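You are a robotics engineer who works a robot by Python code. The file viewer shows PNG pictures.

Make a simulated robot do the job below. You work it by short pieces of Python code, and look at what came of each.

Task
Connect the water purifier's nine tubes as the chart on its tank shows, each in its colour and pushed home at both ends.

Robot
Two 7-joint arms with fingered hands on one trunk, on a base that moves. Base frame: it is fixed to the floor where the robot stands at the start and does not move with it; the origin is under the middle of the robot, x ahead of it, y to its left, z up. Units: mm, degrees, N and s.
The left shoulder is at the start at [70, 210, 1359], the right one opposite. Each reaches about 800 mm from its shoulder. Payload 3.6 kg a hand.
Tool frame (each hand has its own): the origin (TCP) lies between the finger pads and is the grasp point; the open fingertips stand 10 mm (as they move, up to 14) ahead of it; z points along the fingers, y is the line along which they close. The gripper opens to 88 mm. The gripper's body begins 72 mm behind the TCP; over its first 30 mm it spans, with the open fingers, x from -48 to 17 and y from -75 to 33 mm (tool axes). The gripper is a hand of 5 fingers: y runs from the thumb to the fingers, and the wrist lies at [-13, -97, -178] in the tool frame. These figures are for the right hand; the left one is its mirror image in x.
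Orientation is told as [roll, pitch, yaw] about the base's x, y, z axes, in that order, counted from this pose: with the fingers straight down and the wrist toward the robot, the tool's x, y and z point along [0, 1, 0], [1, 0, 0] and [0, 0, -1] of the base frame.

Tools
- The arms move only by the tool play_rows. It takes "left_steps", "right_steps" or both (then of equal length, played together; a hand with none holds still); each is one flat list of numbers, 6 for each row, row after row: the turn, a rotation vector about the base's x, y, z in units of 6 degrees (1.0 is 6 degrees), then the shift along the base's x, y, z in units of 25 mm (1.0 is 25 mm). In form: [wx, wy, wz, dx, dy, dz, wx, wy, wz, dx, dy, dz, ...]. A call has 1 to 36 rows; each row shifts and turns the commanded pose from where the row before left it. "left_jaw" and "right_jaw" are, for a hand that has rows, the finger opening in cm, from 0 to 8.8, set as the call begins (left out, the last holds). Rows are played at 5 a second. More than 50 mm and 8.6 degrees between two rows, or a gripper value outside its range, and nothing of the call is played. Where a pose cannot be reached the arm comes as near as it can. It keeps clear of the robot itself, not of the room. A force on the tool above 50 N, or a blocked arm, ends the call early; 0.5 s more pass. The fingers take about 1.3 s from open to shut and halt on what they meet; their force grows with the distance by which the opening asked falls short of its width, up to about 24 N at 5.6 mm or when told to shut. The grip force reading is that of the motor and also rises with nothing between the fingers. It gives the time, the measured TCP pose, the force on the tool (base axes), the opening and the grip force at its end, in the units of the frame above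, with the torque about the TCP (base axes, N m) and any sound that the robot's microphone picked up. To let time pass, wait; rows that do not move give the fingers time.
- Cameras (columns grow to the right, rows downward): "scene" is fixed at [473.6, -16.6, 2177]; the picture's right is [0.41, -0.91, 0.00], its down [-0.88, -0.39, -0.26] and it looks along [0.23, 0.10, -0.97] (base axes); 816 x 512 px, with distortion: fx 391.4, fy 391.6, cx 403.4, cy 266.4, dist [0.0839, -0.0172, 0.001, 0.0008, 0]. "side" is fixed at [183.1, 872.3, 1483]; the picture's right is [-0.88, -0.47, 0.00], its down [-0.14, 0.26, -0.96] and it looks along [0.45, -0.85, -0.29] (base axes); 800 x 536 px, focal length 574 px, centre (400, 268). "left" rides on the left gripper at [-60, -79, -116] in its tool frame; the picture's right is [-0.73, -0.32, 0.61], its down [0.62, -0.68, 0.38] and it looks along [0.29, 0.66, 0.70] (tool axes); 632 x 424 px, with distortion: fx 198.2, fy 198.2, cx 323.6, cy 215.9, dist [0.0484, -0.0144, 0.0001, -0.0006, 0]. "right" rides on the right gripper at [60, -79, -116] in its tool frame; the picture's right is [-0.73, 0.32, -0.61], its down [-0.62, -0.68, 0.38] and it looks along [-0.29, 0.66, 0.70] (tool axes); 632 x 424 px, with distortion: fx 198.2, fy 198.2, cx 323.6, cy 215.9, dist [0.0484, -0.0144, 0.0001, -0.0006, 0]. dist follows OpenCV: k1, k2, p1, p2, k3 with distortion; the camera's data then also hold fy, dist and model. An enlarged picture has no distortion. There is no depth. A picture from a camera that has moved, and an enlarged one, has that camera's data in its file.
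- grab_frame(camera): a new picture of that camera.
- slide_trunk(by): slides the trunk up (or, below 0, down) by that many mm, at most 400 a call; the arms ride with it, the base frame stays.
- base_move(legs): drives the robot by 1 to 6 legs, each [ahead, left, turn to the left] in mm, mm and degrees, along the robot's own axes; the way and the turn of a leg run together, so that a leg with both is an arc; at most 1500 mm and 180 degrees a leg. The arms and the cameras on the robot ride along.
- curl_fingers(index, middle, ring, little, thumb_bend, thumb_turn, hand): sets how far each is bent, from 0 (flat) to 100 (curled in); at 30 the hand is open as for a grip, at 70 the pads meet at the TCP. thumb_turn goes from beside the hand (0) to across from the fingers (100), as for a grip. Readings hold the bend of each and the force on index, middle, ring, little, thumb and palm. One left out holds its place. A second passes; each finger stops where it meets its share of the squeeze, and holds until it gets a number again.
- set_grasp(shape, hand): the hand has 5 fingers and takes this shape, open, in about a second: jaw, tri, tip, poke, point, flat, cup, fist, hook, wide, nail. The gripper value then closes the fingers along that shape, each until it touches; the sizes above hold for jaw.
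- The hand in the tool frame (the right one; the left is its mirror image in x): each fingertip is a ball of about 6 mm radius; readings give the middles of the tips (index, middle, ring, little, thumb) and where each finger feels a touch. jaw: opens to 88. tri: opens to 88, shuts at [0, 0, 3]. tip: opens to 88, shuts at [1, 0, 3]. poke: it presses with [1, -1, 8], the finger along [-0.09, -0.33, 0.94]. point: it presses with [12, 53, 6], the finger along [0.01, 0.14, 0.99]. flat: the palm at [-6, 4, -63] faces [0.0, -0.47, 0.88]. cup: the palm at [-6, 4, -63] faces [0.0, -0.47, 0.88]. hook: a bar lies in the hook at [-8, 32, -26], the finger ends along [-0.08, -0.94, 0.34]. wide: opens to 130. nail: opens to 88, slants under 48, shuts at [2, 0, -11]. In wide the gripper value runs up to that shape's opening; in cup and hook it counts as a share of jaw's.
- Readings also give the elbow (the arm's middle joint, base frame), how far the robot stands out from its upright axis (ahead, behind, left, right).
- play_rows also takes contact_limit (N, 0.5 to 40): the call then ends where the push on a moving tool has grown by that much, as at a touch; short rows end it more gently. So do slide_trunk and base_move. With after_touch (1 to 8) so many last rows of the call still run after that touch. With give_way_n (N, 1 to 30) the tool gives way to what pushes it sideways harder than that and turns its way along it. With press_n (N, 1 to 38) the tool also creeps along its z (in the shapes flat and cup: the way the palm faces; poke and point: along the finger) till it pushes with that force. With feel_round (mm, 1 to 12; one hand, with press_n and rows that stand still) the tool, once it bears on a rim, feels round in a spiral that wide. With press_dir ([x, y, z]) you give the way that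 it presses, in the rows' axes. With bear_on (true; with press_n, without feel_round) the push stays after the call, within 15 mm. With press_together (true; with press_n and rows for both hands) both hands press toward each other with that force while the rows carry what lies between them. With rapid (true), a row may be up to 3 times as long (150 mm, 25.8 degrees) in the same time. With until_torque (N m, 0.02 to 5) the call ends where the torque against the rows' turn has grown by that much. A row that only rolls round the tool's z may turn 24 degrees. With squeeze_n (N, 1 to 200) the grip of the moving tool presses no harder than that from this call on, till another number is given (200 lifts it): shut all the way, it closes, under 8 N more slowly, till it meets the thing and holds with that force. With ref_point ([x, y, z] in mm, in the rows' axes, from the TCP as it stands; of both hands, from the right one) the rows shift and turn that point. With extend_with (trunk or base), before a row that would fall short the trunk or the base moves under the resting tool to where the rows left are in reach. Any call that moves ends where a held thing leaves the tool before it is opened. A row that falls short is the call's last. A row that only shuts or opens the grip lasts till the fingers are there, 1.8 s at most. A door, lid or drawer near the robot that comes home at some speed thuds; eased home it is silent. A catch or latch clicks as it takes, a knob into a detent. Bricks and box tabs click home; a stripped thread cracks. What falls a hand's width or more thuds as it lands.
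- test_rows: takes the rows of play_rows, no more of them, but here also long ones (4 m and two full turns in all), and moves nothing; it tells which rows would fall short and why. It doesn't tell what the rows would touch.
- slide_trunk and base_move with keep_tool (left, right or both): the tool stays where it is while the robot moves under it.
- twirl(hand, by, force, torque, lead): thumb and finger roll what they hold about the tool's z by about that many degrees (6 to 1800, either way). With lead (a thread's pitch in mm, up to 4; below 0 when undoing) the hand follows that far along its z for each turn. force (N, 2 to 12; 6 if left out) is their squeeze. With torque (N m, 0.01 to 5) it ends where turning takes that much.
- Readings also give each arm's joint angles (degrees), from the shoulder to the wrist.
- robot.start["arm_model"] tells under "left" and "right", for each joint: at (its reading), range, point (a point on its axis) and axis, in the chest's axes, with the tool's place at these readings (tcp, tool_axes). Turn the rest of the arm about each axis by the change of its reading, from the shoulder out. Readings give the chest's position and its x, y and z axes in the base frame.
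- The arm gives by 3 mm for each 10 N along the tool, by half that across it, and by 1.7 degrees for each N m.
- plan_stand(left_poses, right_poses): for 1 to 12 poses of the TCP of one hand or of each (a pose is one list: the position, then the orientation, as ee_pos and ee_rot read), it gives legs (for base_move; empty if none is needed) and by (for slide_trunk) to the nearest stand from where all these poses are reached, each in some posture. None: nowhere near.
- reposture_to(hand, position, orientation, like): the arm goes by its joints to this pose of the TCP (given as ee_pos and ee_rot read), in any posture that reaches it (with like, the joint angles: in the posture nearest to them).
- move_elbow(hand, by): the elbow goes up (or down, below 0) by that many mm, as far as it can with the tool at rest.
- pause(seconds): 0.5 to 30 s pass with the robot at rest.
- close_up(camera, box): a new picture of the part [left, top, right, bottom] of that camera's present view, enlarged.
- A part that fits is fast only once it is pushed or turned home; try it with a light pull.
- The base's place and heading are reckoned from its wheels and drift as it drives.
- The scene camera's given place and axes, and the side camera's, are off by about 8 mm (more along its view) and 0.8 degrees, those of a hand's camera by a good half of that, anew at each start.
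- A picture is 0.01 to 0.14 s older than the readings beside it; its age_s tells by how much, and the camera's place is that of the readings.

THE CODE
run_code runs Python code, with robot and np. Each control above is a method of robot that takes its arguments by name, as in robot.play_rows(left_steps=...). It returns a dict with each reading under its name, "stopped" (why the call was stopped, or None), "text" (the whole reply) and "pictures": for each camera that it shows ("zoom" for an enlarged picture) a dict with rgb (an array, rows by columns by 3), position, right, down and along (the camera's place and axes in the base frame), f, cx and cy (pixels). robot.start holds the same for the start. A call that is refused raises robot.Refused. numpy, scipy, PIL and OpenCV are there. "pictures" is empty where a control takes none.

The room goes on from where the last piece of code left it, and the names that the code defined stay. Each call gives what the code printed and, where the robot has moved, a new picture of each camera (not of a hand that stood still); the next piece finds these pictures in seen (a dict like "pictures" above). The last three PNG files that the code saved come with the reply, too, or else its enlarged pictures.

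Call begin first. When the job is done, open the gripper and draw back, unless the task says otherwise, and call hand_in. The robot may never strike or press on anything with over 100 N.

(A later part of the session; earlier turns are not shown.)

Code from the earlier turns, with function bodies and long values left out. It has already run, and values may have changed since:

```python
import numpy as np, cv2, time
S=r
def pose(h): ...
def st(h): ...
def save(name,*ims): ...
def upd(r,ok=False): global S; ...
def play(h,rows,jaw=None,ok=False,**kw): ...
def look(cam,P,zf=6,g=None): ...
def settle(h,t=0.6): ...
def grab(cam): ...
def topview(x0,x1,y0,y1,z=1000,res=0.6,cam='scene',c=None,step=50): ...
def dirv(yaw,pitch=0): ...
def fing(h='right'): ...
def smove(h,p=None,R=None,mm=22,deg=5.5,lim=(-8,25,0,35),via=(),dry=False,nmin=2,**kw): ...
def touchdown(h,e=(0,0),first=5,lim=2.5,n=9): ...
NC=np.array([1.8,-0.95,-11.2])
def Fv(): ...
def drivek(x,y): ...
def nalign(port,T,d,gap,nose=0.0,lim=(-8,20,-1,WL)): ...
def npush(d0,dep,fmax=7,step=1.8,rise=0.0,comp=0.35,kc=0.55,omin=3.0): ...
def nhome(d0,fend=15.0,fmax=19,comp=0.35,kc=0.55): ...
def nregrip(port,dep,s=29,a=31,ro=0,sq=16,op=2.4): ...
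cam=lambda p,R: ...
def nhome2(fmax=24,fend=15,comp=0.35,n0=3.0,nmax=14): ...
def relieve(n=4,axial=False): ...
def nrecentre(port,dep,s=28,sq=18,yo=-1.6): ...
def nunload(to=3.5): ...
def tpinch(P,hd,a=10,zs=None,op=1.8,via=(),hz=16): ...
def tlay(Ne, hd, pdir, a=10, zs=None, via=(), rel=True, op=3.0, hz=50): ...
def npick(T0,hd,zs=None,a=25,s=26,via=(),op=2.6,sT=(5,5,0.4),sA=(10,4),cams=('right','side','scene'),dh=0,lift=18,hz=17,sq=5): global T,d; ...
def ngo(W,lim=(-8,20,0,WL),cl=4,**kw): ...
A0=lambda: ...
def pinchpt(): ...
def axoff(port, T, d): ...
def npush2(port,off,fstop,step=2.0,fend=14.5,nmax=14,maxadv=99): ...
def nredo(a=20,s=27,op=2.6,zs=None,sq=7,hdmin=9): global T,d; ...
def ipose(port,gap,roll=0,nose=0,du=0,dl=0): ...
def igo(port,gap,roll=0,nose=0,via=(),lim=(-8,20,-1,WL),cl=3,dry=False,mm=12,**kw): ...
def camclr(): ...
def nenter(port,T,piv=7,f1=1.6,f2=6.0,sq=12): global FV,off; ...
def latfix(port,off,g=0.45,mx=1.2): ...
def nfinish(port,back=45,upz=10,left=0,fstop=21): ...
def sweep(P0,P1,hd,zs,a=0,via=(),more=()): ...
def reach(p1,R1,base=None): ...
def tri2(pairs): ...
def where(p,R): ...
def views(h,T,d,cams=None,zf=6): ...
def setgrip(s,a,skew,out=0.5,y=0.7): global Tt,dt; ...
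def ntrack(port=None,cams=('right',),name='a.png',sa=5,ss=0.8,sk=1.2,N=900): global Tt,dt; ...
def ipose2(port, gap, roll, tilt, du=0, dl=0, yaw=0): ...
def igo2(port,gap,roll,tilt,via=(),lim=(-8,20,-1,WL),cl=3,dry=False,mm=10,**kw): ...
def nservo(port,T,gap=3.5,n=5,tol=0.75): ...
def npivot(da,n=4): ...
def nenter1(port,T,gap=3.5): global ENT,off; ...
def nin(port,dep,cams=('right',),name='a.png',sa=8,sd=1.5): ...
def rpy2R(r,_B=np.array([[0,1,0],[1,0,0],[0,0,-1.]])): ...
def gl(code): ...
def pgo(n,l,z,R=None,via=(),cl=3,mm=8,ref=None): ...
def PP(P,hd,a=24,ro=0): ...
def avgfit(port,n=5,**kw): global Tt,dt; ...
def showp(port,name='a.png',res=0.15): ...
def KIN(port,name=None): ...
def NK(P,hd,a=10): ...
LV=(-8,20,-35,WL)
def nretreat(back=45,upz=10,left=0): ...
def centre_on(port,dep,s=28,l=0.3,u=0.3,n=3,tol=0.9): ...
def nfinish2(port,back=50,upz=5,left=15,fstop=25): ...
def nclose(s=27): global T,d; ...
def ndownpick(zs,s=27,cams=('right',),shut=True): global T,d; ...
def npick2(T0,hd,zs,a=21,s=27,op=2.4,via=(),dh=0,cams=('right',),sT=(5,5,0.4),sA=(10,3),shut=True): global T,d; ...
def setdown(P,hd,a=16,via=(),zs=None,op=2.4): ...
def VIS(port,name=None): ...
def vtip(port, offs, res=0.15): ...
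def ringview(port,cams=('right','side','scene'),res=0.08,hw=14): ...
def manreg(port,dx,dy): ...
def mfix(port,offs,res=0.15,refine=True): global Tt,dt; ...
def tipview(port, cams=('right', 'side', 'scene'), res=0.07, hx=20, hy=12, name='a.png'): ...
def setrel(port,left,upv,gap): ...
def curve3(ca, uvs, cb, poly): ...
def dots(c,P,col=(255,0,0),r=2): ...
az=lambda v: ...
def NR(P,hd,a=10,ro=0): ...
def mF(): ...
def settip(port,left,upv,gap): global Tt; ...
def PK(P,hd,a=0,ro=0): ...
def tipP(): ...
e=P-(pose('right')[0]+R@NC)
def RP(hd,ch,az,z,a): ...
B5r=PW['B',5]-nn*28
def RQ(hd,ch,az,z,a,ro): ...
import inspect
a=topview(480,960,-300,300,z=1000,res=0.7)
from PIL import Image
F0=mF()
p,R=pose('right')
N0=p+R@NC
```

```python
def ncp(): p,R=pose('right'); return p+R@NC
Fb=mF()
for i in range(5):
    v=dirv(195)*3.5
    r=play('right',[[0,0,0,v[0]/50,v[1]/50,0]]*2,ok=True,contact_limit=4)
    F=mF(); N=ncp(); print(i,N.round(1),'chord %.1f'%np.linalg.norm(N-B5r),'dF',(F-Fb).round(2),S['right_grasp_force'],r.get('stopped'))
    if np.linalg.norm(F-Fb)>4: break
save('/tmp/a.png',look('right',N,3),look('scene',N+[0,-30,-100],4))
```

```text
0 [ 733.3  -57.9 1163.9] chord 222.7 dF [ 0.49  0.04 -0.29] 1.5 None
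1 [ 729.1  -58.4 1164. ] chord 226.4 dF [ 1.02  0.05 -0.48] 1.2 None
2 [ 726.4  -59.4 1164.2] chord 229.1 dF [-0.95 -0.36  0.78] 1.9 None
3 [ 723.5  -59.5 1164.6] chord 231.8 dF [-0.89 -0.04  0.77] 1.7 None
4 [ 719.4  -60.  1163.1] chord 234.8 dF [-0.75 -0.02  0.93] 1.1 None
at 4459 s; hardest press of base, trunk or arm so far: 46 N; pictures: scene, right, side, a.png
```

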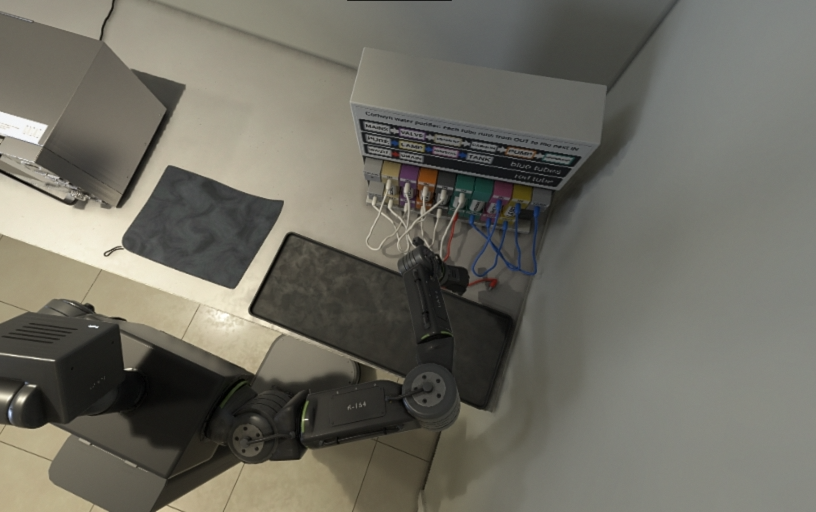

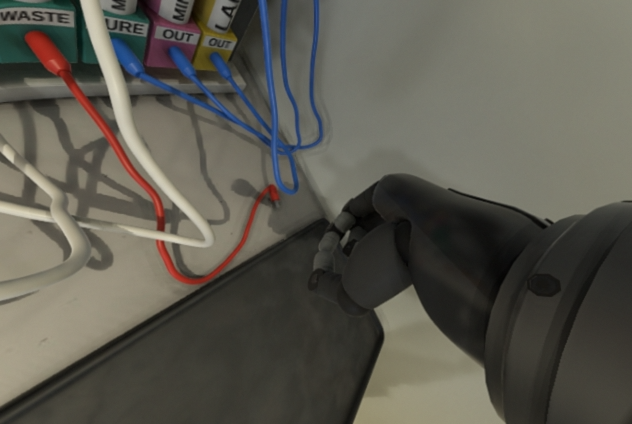

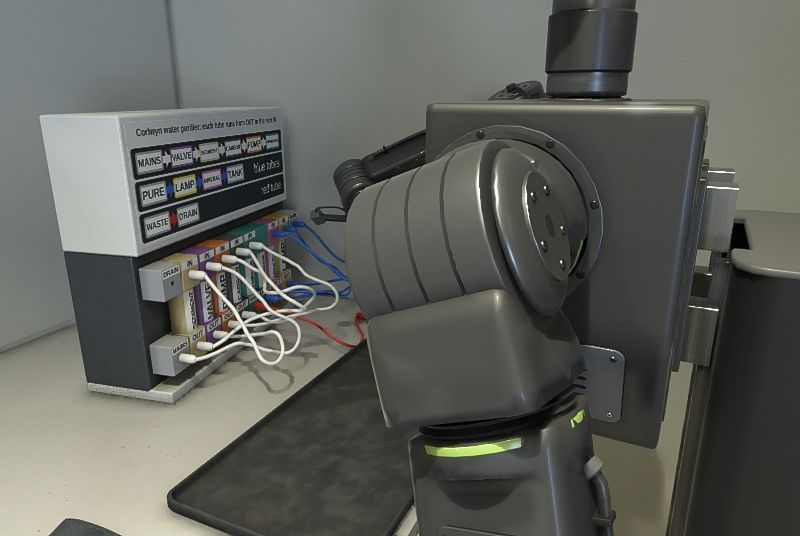

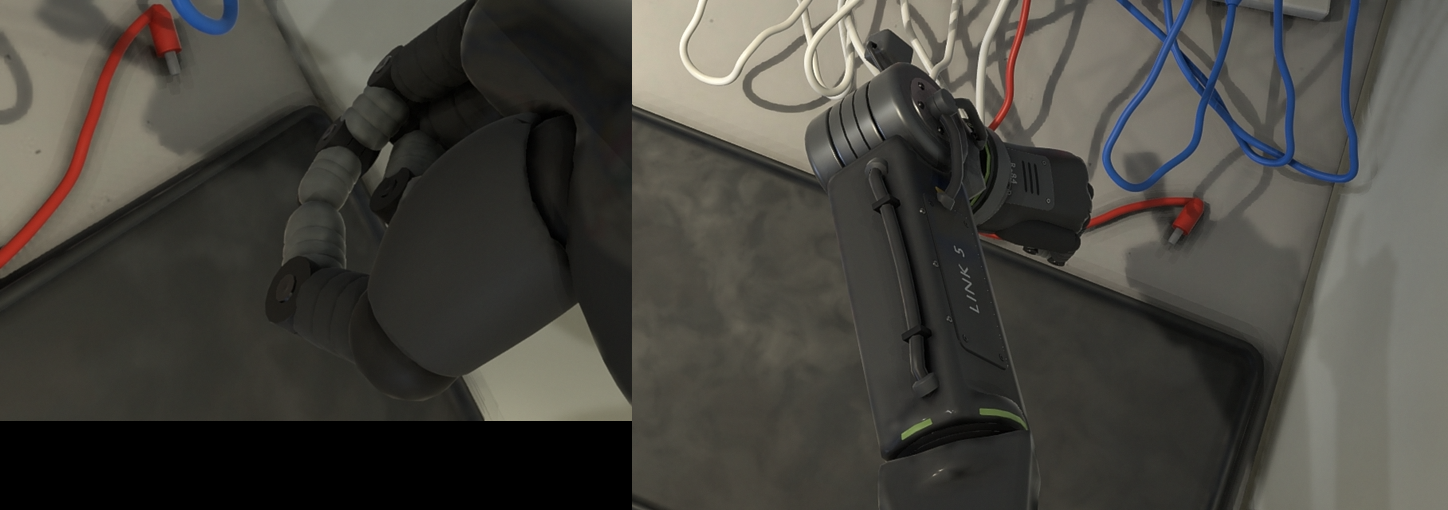

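```python
play('right',[[0]*6]*2,1.8,squeeze_n=6)
K=NK((640,40,1165),60,10)
print(reach(*K))
smove('right',*K,mm=20,contact_limit=3,lim=LV); settle('right',0.5)
a=topview(600,960,-320,120,z=993,res=0.45)
Image.fromarray(a).save('/tmp/a.png')
save('/tmp/b.png',look('right',(770,-100,995),3),look('side',(770,-100,995),5))
```

```text
mg 10 q [101, 86, -118, 134, 41, -65, 94] E [324, -140, 1395]
at 4467 s; hardest press of base, trunk or arm so far: 46 N; pictures: scene, right, side, a.png, b.png
```

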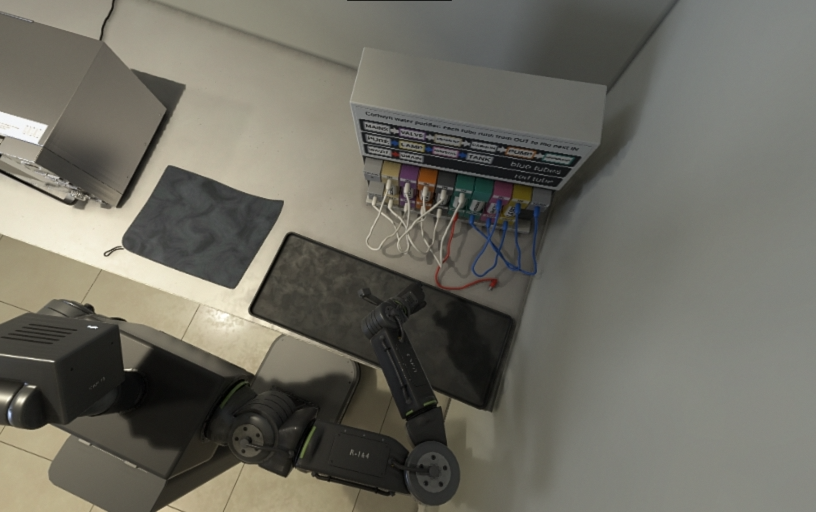

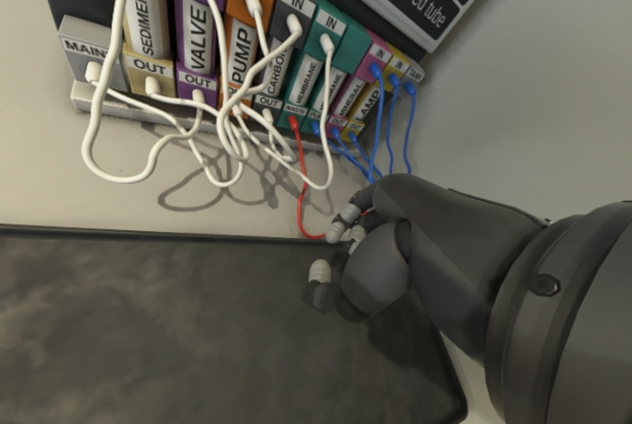

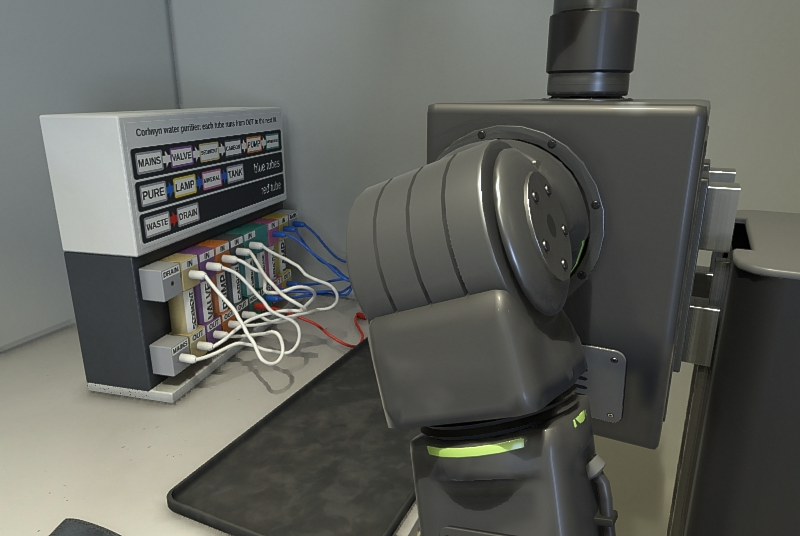

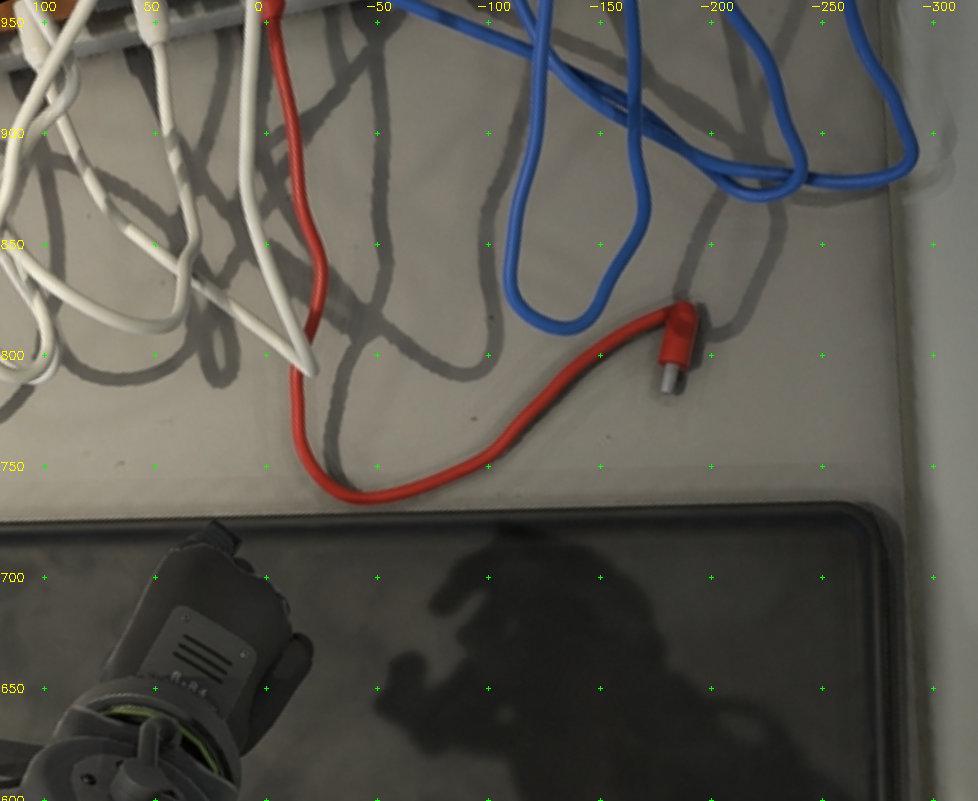

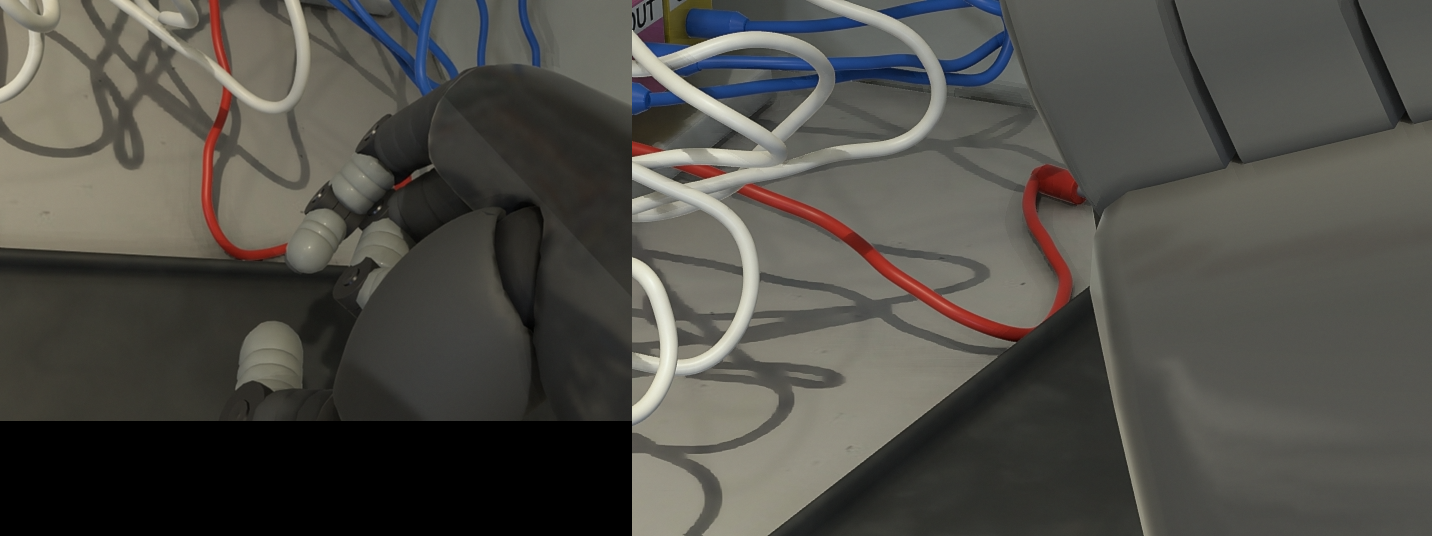

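```python
def boxpts(x,y,z,st_=8): return np.array([[a,b,c] for a in np.linspace(*x,int(np.ptp(x)/st_)+2) for b in np.linspace(*y,int(np.ptp(y)/st_)+2) for c in np.linspace(*z,int(np.ptp(z)/st_)+2)])
HC=np.vstack([boxpts((-48,18),(-30,45),(-75,-38)),boxpts((-48,17),(-75,33),(-102,-72)),boxpts((-45,20),(-95,-5),(-140,-102)),boxpts((40,80),(-100,-60),(-135,-100)),boxpts((-5,15),(-35,35),(-38,-5))])
Cs=np.array(grab('scene')['position'])
def unz(x,y,z): return Cs+(np.array([x,y,993.])-Cs)*(z-Cs[2])/(993-Cs[2])
def dens(P,n=10): P=np.array(P); return np.vstack([np.linspace(P[i],P[i+1],n) for i in range(len(P)-1)])
BL=dens([unz(900,-122,1140),unz(860,-112,1110),unz(828,-110,1090),unz(812,-130,1078),unz(822,-150,1072),unz(865,-170,1065)])
W2=dens([unz(900,9,1150),unz(865,9,1130),unz(820,-12,1105),unz(792,-20,1088),unz(815,5,1068),unz(855,62,1052)])
def clr(K,P): X=K[0]+HC@K[1].T; return np.linalg.norm(X[:,None]-P[None],axis=2).min()
for P,hd in (((755,-99),122),((762,-108),132),((775,-121),134)):
  for a in (10,20,28):
    for ro in (-8,0):
        K=NR([*P,995.5],hd,a,ro); print(P,hd,a,ro,'blue %.0f w2 %.0f'%(clr(K,BL),clr(K,W2)),reach(*K))
```

```text
(755, -99) 122 10 -8 blue 1 w2 61 mg 21 q [53, 47, -70, 23, 140, -60, -84] E [464, -44, 1270]
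(755, -99) 122 10 0 blue 2 w2 62 mg 22 q [59, 47, -84, 24, 141, -59, -77] E [475, -42, 1282]
(755, -99) 122 20 -8 blue 1 w2 72 none
(755, -99) 122 20 0 blue 2 w2 72 none
(755, -99) 122 28 -8 blue 2 w2 79 none
(755, -99) 122 28 0 blue 1 w2 81 none
(762, -108) 132 10 -8 blue 0 w2 66 none
(762, -108) 132 10 0 blue 1 w2 65 none
(762, -108) 132 20 -8 blue 1 w2 76 none
(762, -108) 132 20 0 blue 1 w2 75 none
(762, -108) 132 28 -8 blue 2 w2 82 none
(762, -108) 132 28 0 blue 2 w2 83 none
(775, -121) 134 10 -8 blue 1 w2 81 none
(775, -121) 134 10 0 blue 2 w2 80 none
(775, -121) 134 20 -8 blue 2 w2 91 none
(775, -121) 134 20 0 blue 1 w2 91 none
(775, -121) 134 28 -8 blue 2 w2 96 none
(775, -121) 134 28 0 blue 2 w2 97 none
at 4467 s; hardest press of base, trunk or arm so far: 46 N; pictures: none, as the robot has not moved
```

```python
for P,hd in (((745,-72),105),((750,-86),108),((755,-99),112),((762,-108),118)):
  for a,ro in ((10,0),(20,0),(20,-6),(20,6),(28,0)):
        K=NR([*P,995.5],hd,a,ro); L=(BL-K[0])@K[1]; i=np.argmin(L[:,1]+ (L[:,0]<-55)*(-55-L[:,0])*2)
        print(P,hd,a,ro,'blue %.0f'%clr(K,BL),L[i].round(),'w2 %.0f'%clr(K,W2),reach(*K,[213,290,0,1394]))
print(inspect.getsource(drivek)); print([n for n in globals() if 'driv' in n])
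```

```text
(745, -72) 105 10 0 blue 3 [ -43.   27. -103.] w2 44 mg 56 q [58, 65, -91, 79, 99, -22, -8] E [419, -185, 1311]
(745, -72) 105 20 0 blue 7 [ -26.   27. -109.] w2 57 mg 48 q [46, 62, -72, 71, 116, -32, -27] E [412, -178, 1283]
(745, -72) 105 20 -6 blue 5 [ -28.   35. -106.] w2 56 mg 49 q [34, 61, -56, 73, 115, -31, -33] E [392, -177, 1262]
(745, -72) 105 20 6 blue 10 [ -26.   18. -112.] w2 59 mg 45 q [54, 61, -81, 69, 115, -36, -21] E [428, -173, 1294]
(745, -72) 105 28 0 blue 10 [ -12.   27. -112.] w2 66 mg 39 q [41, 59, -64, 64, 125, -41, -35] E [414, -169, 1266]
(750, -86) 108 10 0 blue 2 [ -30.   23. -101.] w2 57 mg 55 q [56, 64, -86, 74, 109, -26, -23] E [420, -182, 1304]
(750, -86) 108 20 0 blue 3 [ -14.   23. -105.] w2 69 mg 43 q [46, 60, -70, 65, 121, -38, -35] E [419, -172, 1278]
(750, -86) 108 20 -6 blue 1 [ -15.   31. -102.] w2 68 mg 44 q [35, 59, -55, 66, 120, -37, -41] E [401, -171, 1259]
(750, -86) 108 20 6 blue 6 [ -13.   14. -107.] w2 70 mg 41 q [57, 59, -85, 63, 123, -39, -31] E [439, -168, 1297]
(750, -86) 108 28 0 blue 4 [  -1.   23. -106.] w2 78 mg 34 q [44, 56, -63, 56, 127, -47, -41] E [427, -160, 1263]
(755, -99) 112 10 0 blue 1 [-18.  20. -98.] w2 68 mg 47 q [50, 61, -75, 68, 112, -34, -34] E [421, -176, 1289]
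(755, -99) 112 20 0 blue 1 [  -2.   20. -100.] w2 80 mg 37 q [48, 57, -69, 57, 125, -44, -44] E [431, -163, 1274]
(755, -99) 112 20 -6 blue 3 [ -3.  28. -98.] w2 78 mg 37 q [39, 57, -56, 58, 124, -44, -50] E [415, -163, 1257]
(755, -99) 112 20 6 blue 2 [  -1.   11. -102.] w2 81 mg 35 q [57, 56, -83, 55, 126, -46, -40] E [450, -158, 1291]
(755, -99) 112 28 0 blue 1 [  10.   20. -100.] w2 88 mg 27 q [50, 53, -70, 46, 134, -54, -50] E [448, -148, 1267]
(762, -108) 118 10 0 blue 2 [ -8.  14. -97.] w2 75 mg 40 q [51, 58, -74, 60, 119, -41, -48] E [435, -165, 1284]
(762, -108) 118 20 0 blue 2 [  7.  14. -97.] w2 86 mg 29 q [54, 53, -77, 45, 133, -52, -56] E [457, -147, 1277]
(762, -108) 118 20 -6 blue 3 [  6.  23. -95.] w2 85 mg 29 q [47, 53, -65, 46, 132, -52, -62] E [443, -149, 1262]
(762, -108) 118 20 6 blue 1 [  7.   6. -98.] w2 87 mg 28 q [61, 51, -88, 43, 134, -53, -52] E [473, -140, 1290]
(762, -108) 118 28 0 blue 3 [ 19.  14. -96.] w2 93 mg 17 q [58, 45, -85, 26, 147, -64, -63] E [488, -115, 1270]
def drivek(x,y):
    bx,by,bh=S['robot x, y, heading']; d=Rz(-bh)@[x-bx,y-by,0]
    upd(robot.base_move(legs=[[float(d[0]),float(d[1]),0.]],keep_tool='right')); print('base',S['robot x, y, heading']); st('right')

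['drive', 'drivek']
at 4467 s; hardest press of base, trunk or arm so far: 46 N; pictures: none, as the robot has not moved
```

```python
print(LV)
Kp=NR([756,-100,995.5],115,18,0)
for by in (330,310,290): print(by,reach(*Kp,[218,by,0,1394]))
K=NK((660,30,1090),110,18); print(reach(*K))
smove('right',*K,mm=20,contact_limit=3,lim=LV); st('right'); print(S['robot x, y, heading'])
```

```text
(-8, 20, -35, 20)
330 mg 30 q [51, 56, -72, 46, 130, -51, -56] E [446, -118, 1277]
310 mg 34 q [50, 57, -73, 53, 129, -47, -52] E [441, -143, 1279]
290 mg 36 q [51, 58, -75, 58, 128, -44, -48] E [438, -166, 1283]
mg 41 q [73, 82, -100, 103, 109, -28, -12] E [340, -136, 1374]
right t 4470.9 p [661.2, 33.0, 1080.2] rot [18.3, -0.2, 20.1] F [0.3, 0.2, -0.2] M [-0.03, -0.03, 0.01] open 17.9 grip 0.0 
   q [95.0, 81.1, -124.8, 103.1, 115.4, -25.2, -16.3] elbow [348.0, -132.7, 1391.7]
[213.4, 377.4, -1.3]
at 4471 s; hardest press of base, trunk or arm so far: 46 N; pictures: scene, right, side
```

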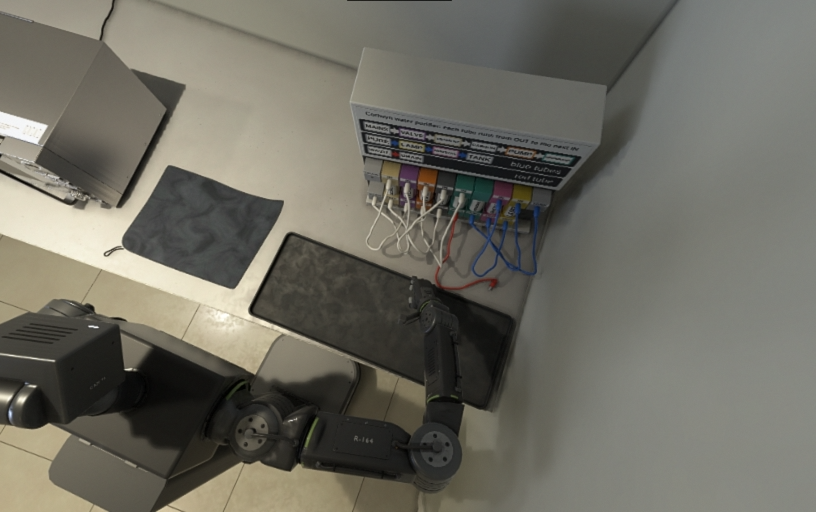

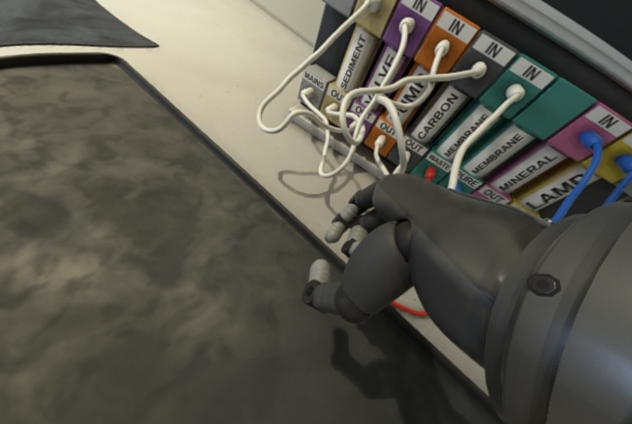

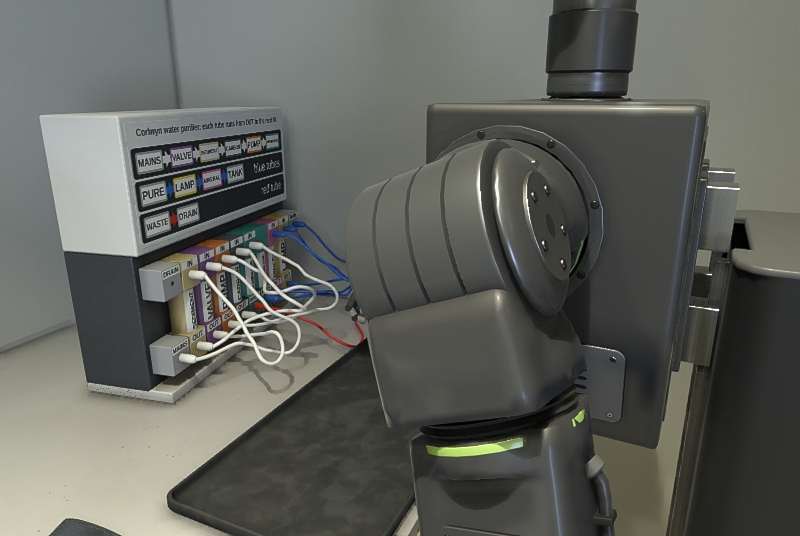

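```python
K=NK((700,-70,1045),112,18); print(reach(*K))
smove('right',*K,mm=18,contact_limit=3,lim=LV); st('right')
drivek(216,328)
K=NK((738,-102,1026),115,18); smove('right',*K,mm=10,contact_limit=3,lim=LV); settle('right',0.5); st('right')
c=look('right',(756,-100,993),3.5)
im=dots(c,[(756,-100,993),(745,-75,993),(775,-120,993)],(0,255,0))
save('/tmp/a.png',im,look('scene',(770,-110,1030),6))
```

```text
mg 36 q [47, 71, -70, 69, 128, -45, -46] E [374, -118, 1321]
right t 4476.1 p [698.9, -68.5, 1033.4] rot [18.0, -0.1, 22.1] F [-0.7, 0.1, 0.0] M [0.01, -0.01, -0.03] open 17.9 grip 0.2 
   q [74.8, 71.4, -109.8, 69.4, 149.6, -39.0, -57.1] elbow [389.4, -115.3, 1357.0]
base [217.3, 329.9, -0.9]
right t 4477.9 p [699.0, -66.0, 1035.0] rot [18.0, -0.1, 22.1] F [-0.7, 0.0, -0.9] M [-0.01, -0.03, 0.01] open 17.9 grip 0.1 
   q [77.4, 72.4, -112.2, 80.7, 141.4, -30.7, -46.7] elbow [390.0, -166.1, 1361.0]
right t 4481.4 p [737.1, -99.6, 1012.3] rot [18.2, 0.1, 24.8] F [0.5, -0.3, 0.0] M [-0.01, -0.01, -0.03] open 17.9 grip 0.0 
   q [64.9, 61.9, -96.7, 56.6, 145.3, -44.7, -57.5] elbow [428.5, -136.1, 1321.1]
at 4481 s; hardest press of base, trunk or arm so far: 46 N; pictures: scene, right, left, side, a.png
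```

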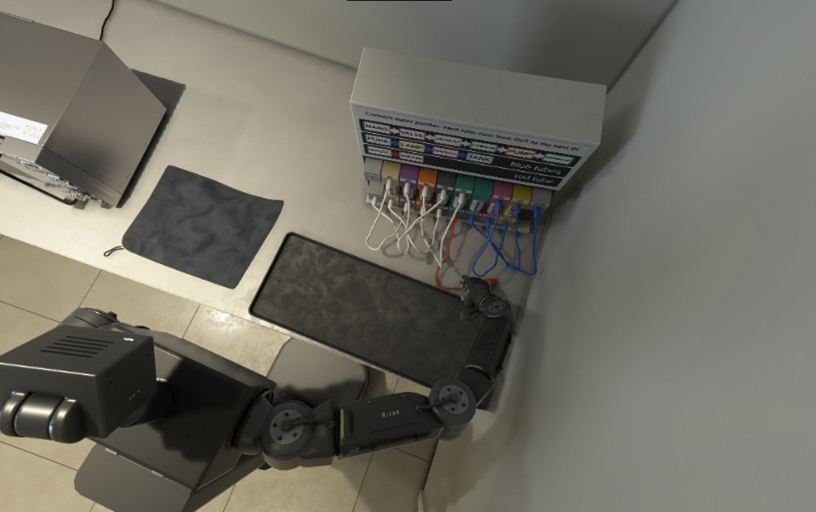

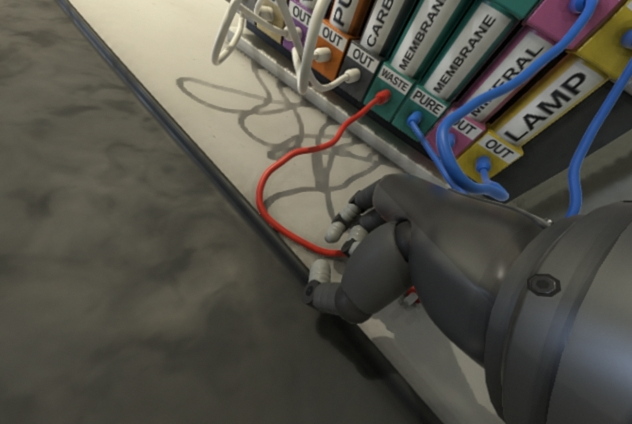

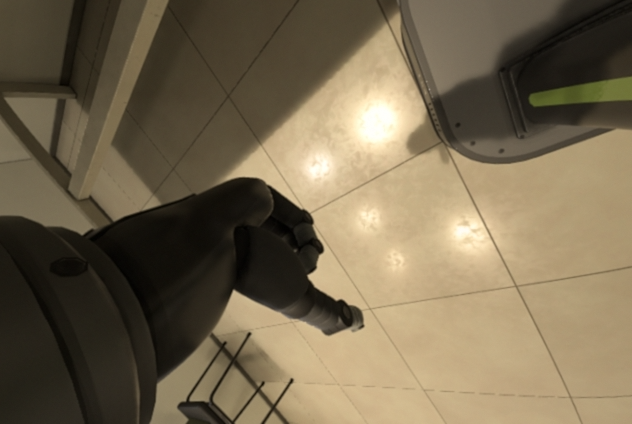

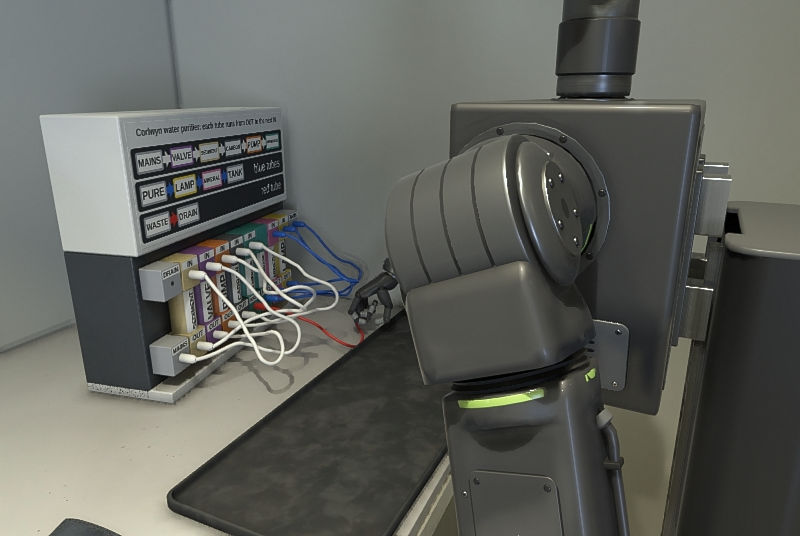

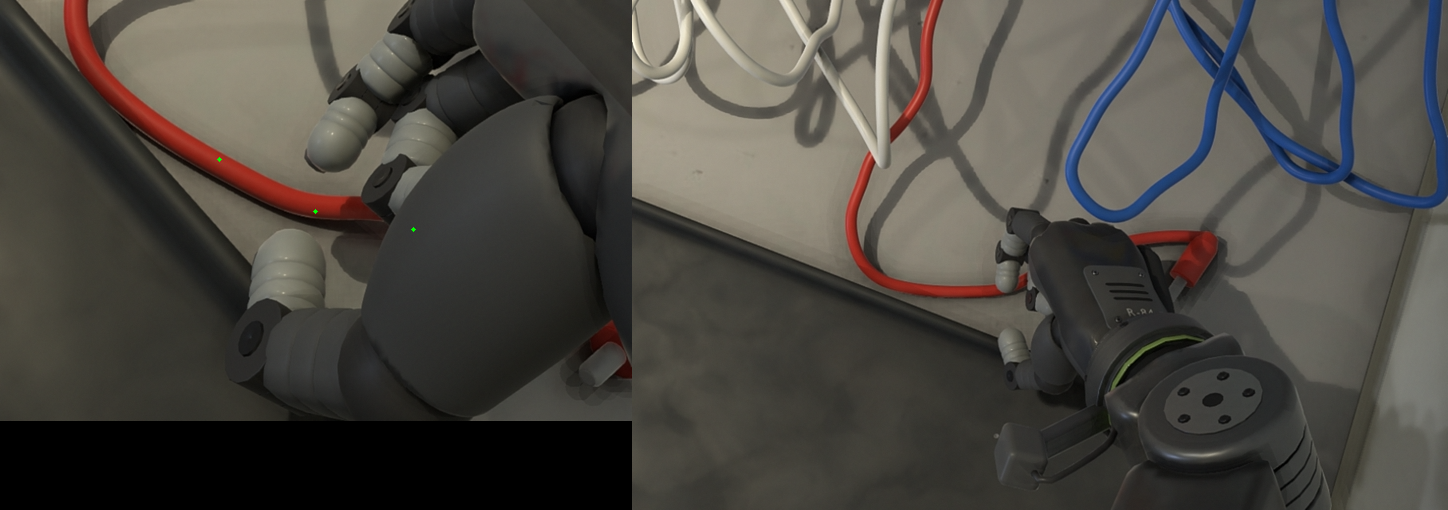

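```python
Pt=np.array([762,-106,995.])
K1=NR([752,-106,1020],122,18,4); K2=NR([*Pt[:2],1008],124,18,4); print(reach(*K2),reach(*NR(Pt,124,18,4)))
smove('right',*K2,via=[K1],mm=8,contact_limit=3,lim=LV,jaw=1.4); settle('right',0.5); print(ncp())
c=look('right',Pt,4)
im=dots(c,[(762,-106,993),(756,-100,993),(768,-112,993)],(0,255,0))
save('/tmp/a.png',im,look('side',(770,-110,1030),6))
```

```text
mg 16 q [65, 42, -98, 21, 148, -65, -71] E [499, -71, 1289] none
[ 764.51 -104.56 1009.45]
at 4484 s; hardest press of base, trunk or arm so far: 46 N; pictures: scene, right, side, a.png
```

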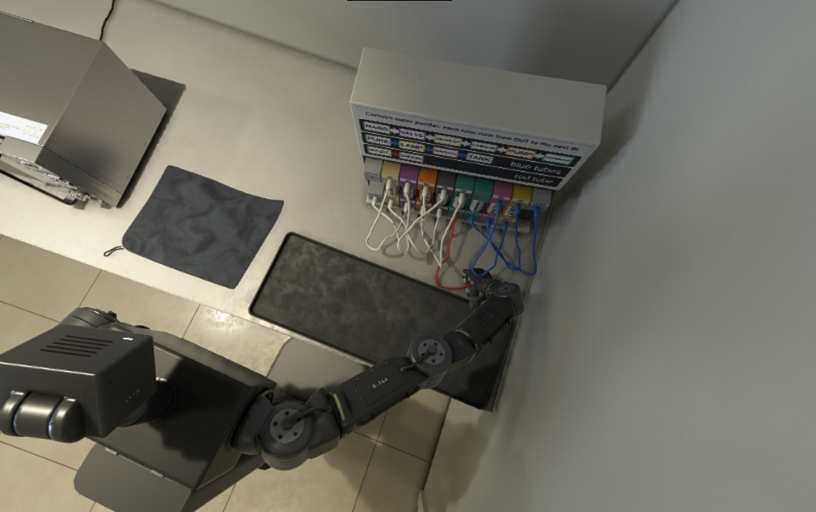

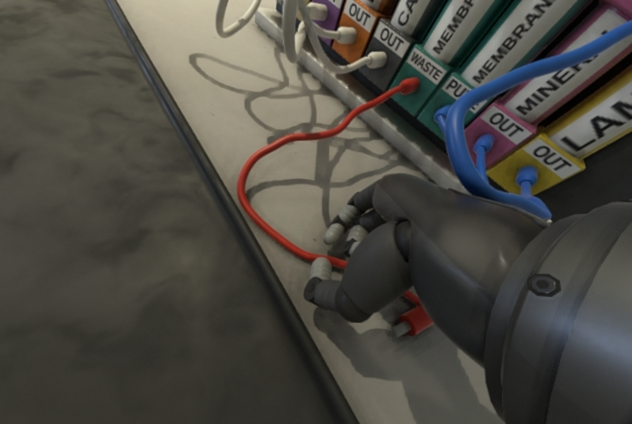

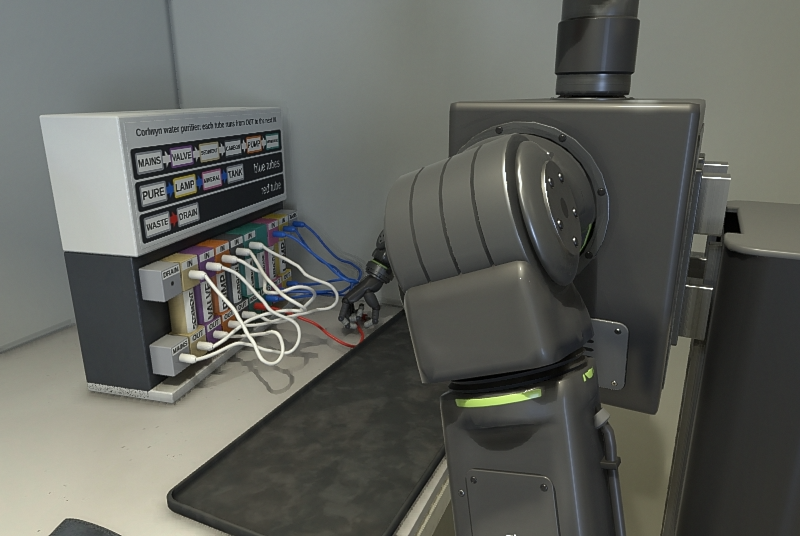

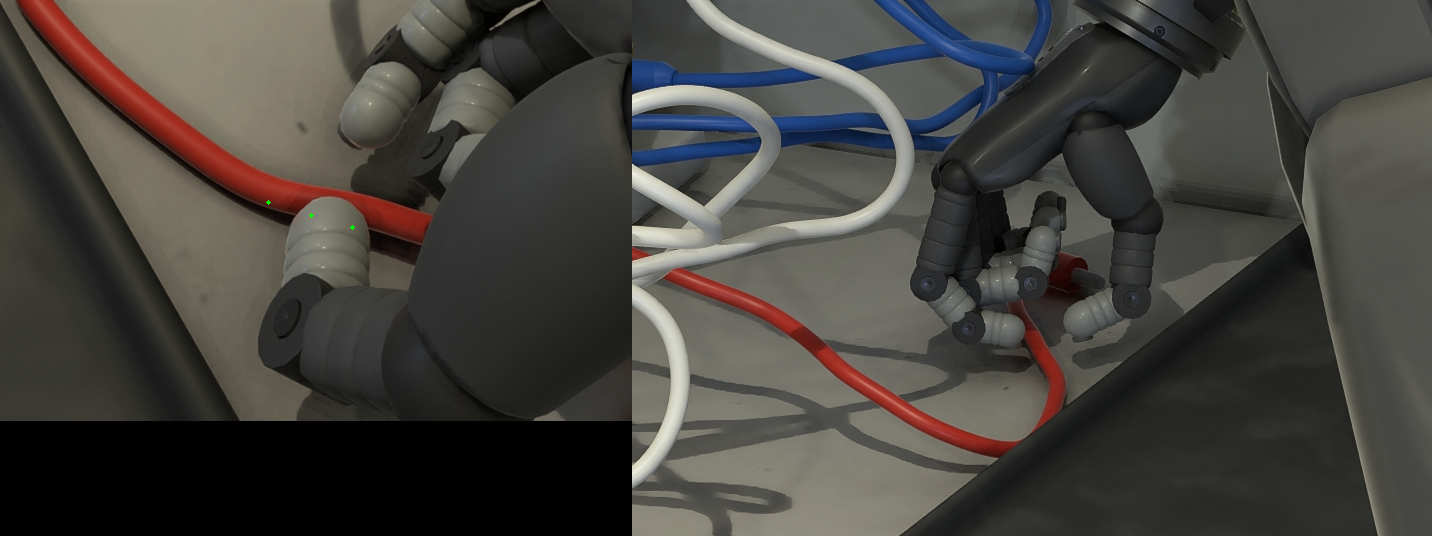

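```python
upd(robot.slide_trunk(by=-45,keep_tool='right')); st('right')
K2=NR([764,-104.5,1005],124,18,1); print(reach(*NR([764,-104.5,995],124,18,1)))
smove('right',*K2,mm=6,contact_limit=3,lim=LV); settle('right',0.4)
e=np.array([764,-104.5])-ncp()[:2]; touchdown('right',e,first=3,lim=2.5); print(ncp(),Fv())
c=look('right',Pt,4)
save('/tmp/a.png',c,look('side',(770,-110,1010),6))
```

```text
right t 4485.3 p [763.2, -103.1, 998.5] rot [17.8, 3.9, 34.0] F [-0.2, -0.1, 0.3] M [-0.04, 0.02, 0.01] open 13.2 grip 0.1 
   q [69.1, 52.3, -93.2, 39.4, 138.0, -62.3, -60.4] elbow [474.4, -106.5, 1280.3]
mg 20 q [67, 51, -95, 36, 144, -61, -66] E [477, -105, 1268]
Traceback (most recent call last):
  File "code739", line 3, in <module>
    smove('right',*K2,mm=6,contact_limit=3,lim=LV); settle('right',0.4)
    ~~~~~^^^^^^^^^^^^^^^^^^^^^^^^^^^^^^^^^^^^^^^^^
  File "code66", line 18, in smove
    r=play(h,rows,**kw); guard(h); p1,R1=pose(h); e=np.linalg.norm(p1-p); ea=ang(R1,R)
                         ~~~~~^^^
  File "code19", line 27, in guard
    if c[1]<18 or c[3]<25: raise Halt('guard %s'%c)
                           ^^^^^^^^^^^^^^^^^^^^^^^^
Halt: guard [  6.77  70.19 144.45  22.26]
at 4487 s; hardest press of base, trunk or arm so far: 46 N; pictures: scene, right, left, side
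```

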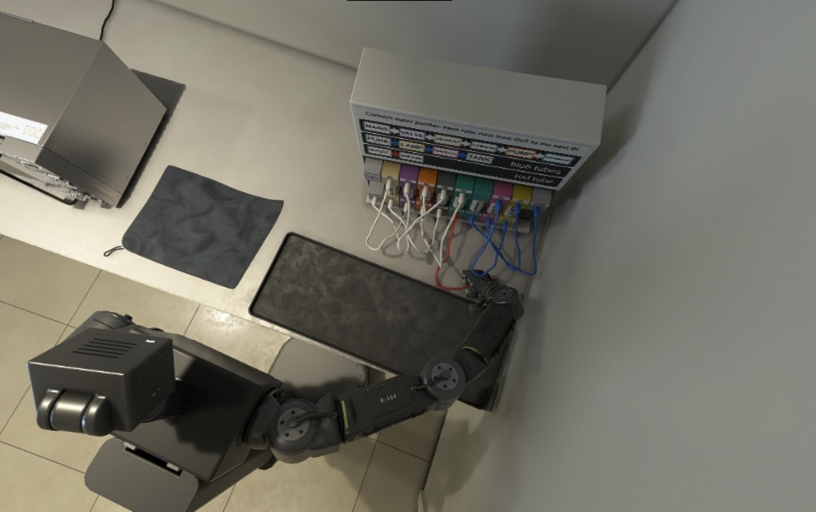

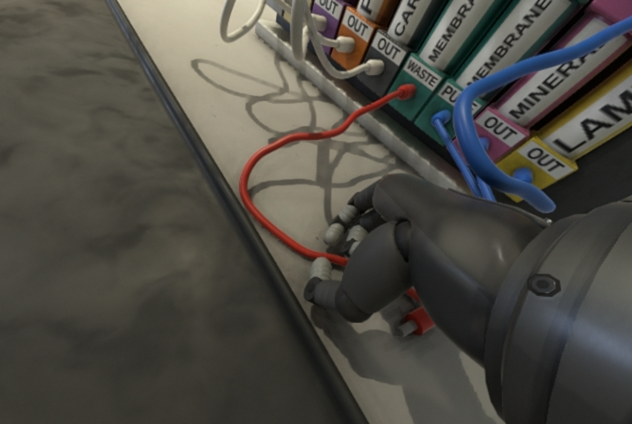

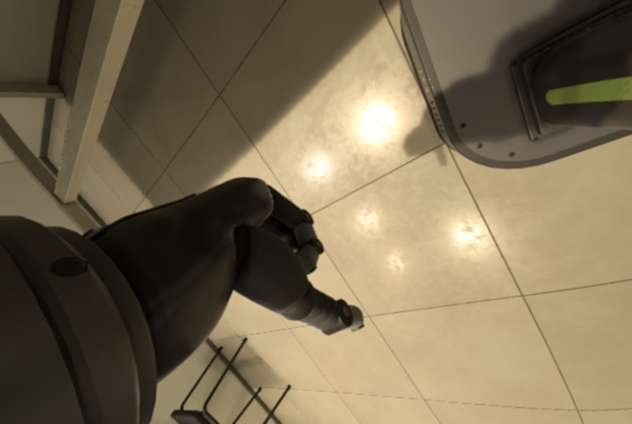

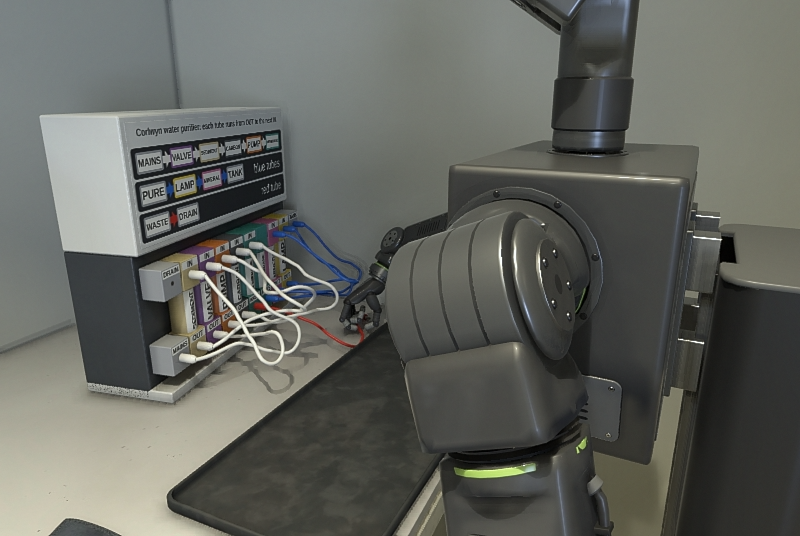

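```python
st('right'); print(ncp())
```

```text
right t 4487.1 p [762.9, -103.6, 992.8] rot [18.0, 0.9, 34.2] F [0.2, -0.2, -0.6] M [0.03, 0.01, 0.02] open 13.2 grip 0.0 
   q [66.8, 53.1, -90.8, 39.7, 140.3, -61.3, -63.5] elbow [469.7, -111.2, 1272.4]
[ 763.24 -105.48 1004.02]
at 4487 s; hardest press of base, trunk or arm so far: 46 N; pictures: none, as the robot has not moved
```

```python
e=np.array([764,-104.5])-ncp()[:2]; touchdown('right',e,first=3,lim=2.5); print(ncp(),Fv())
c=look('right',Pt,4)
save('/tmp/a.png',c,look('side',(770,-110,1010),6))
```

```text
>> stopped in row 8 (right hand): the force on the tool changed by as much as was asked; the commanded pose now lies on the row's line, as far along as the tool got
[ 764.54 -105.48  996.72] [ 0.45 -0.81  2.5 ]
at 4489 s; hardest press of base, trunk or arm so far: 46 N; pictures: scene, right, side, a.png
```

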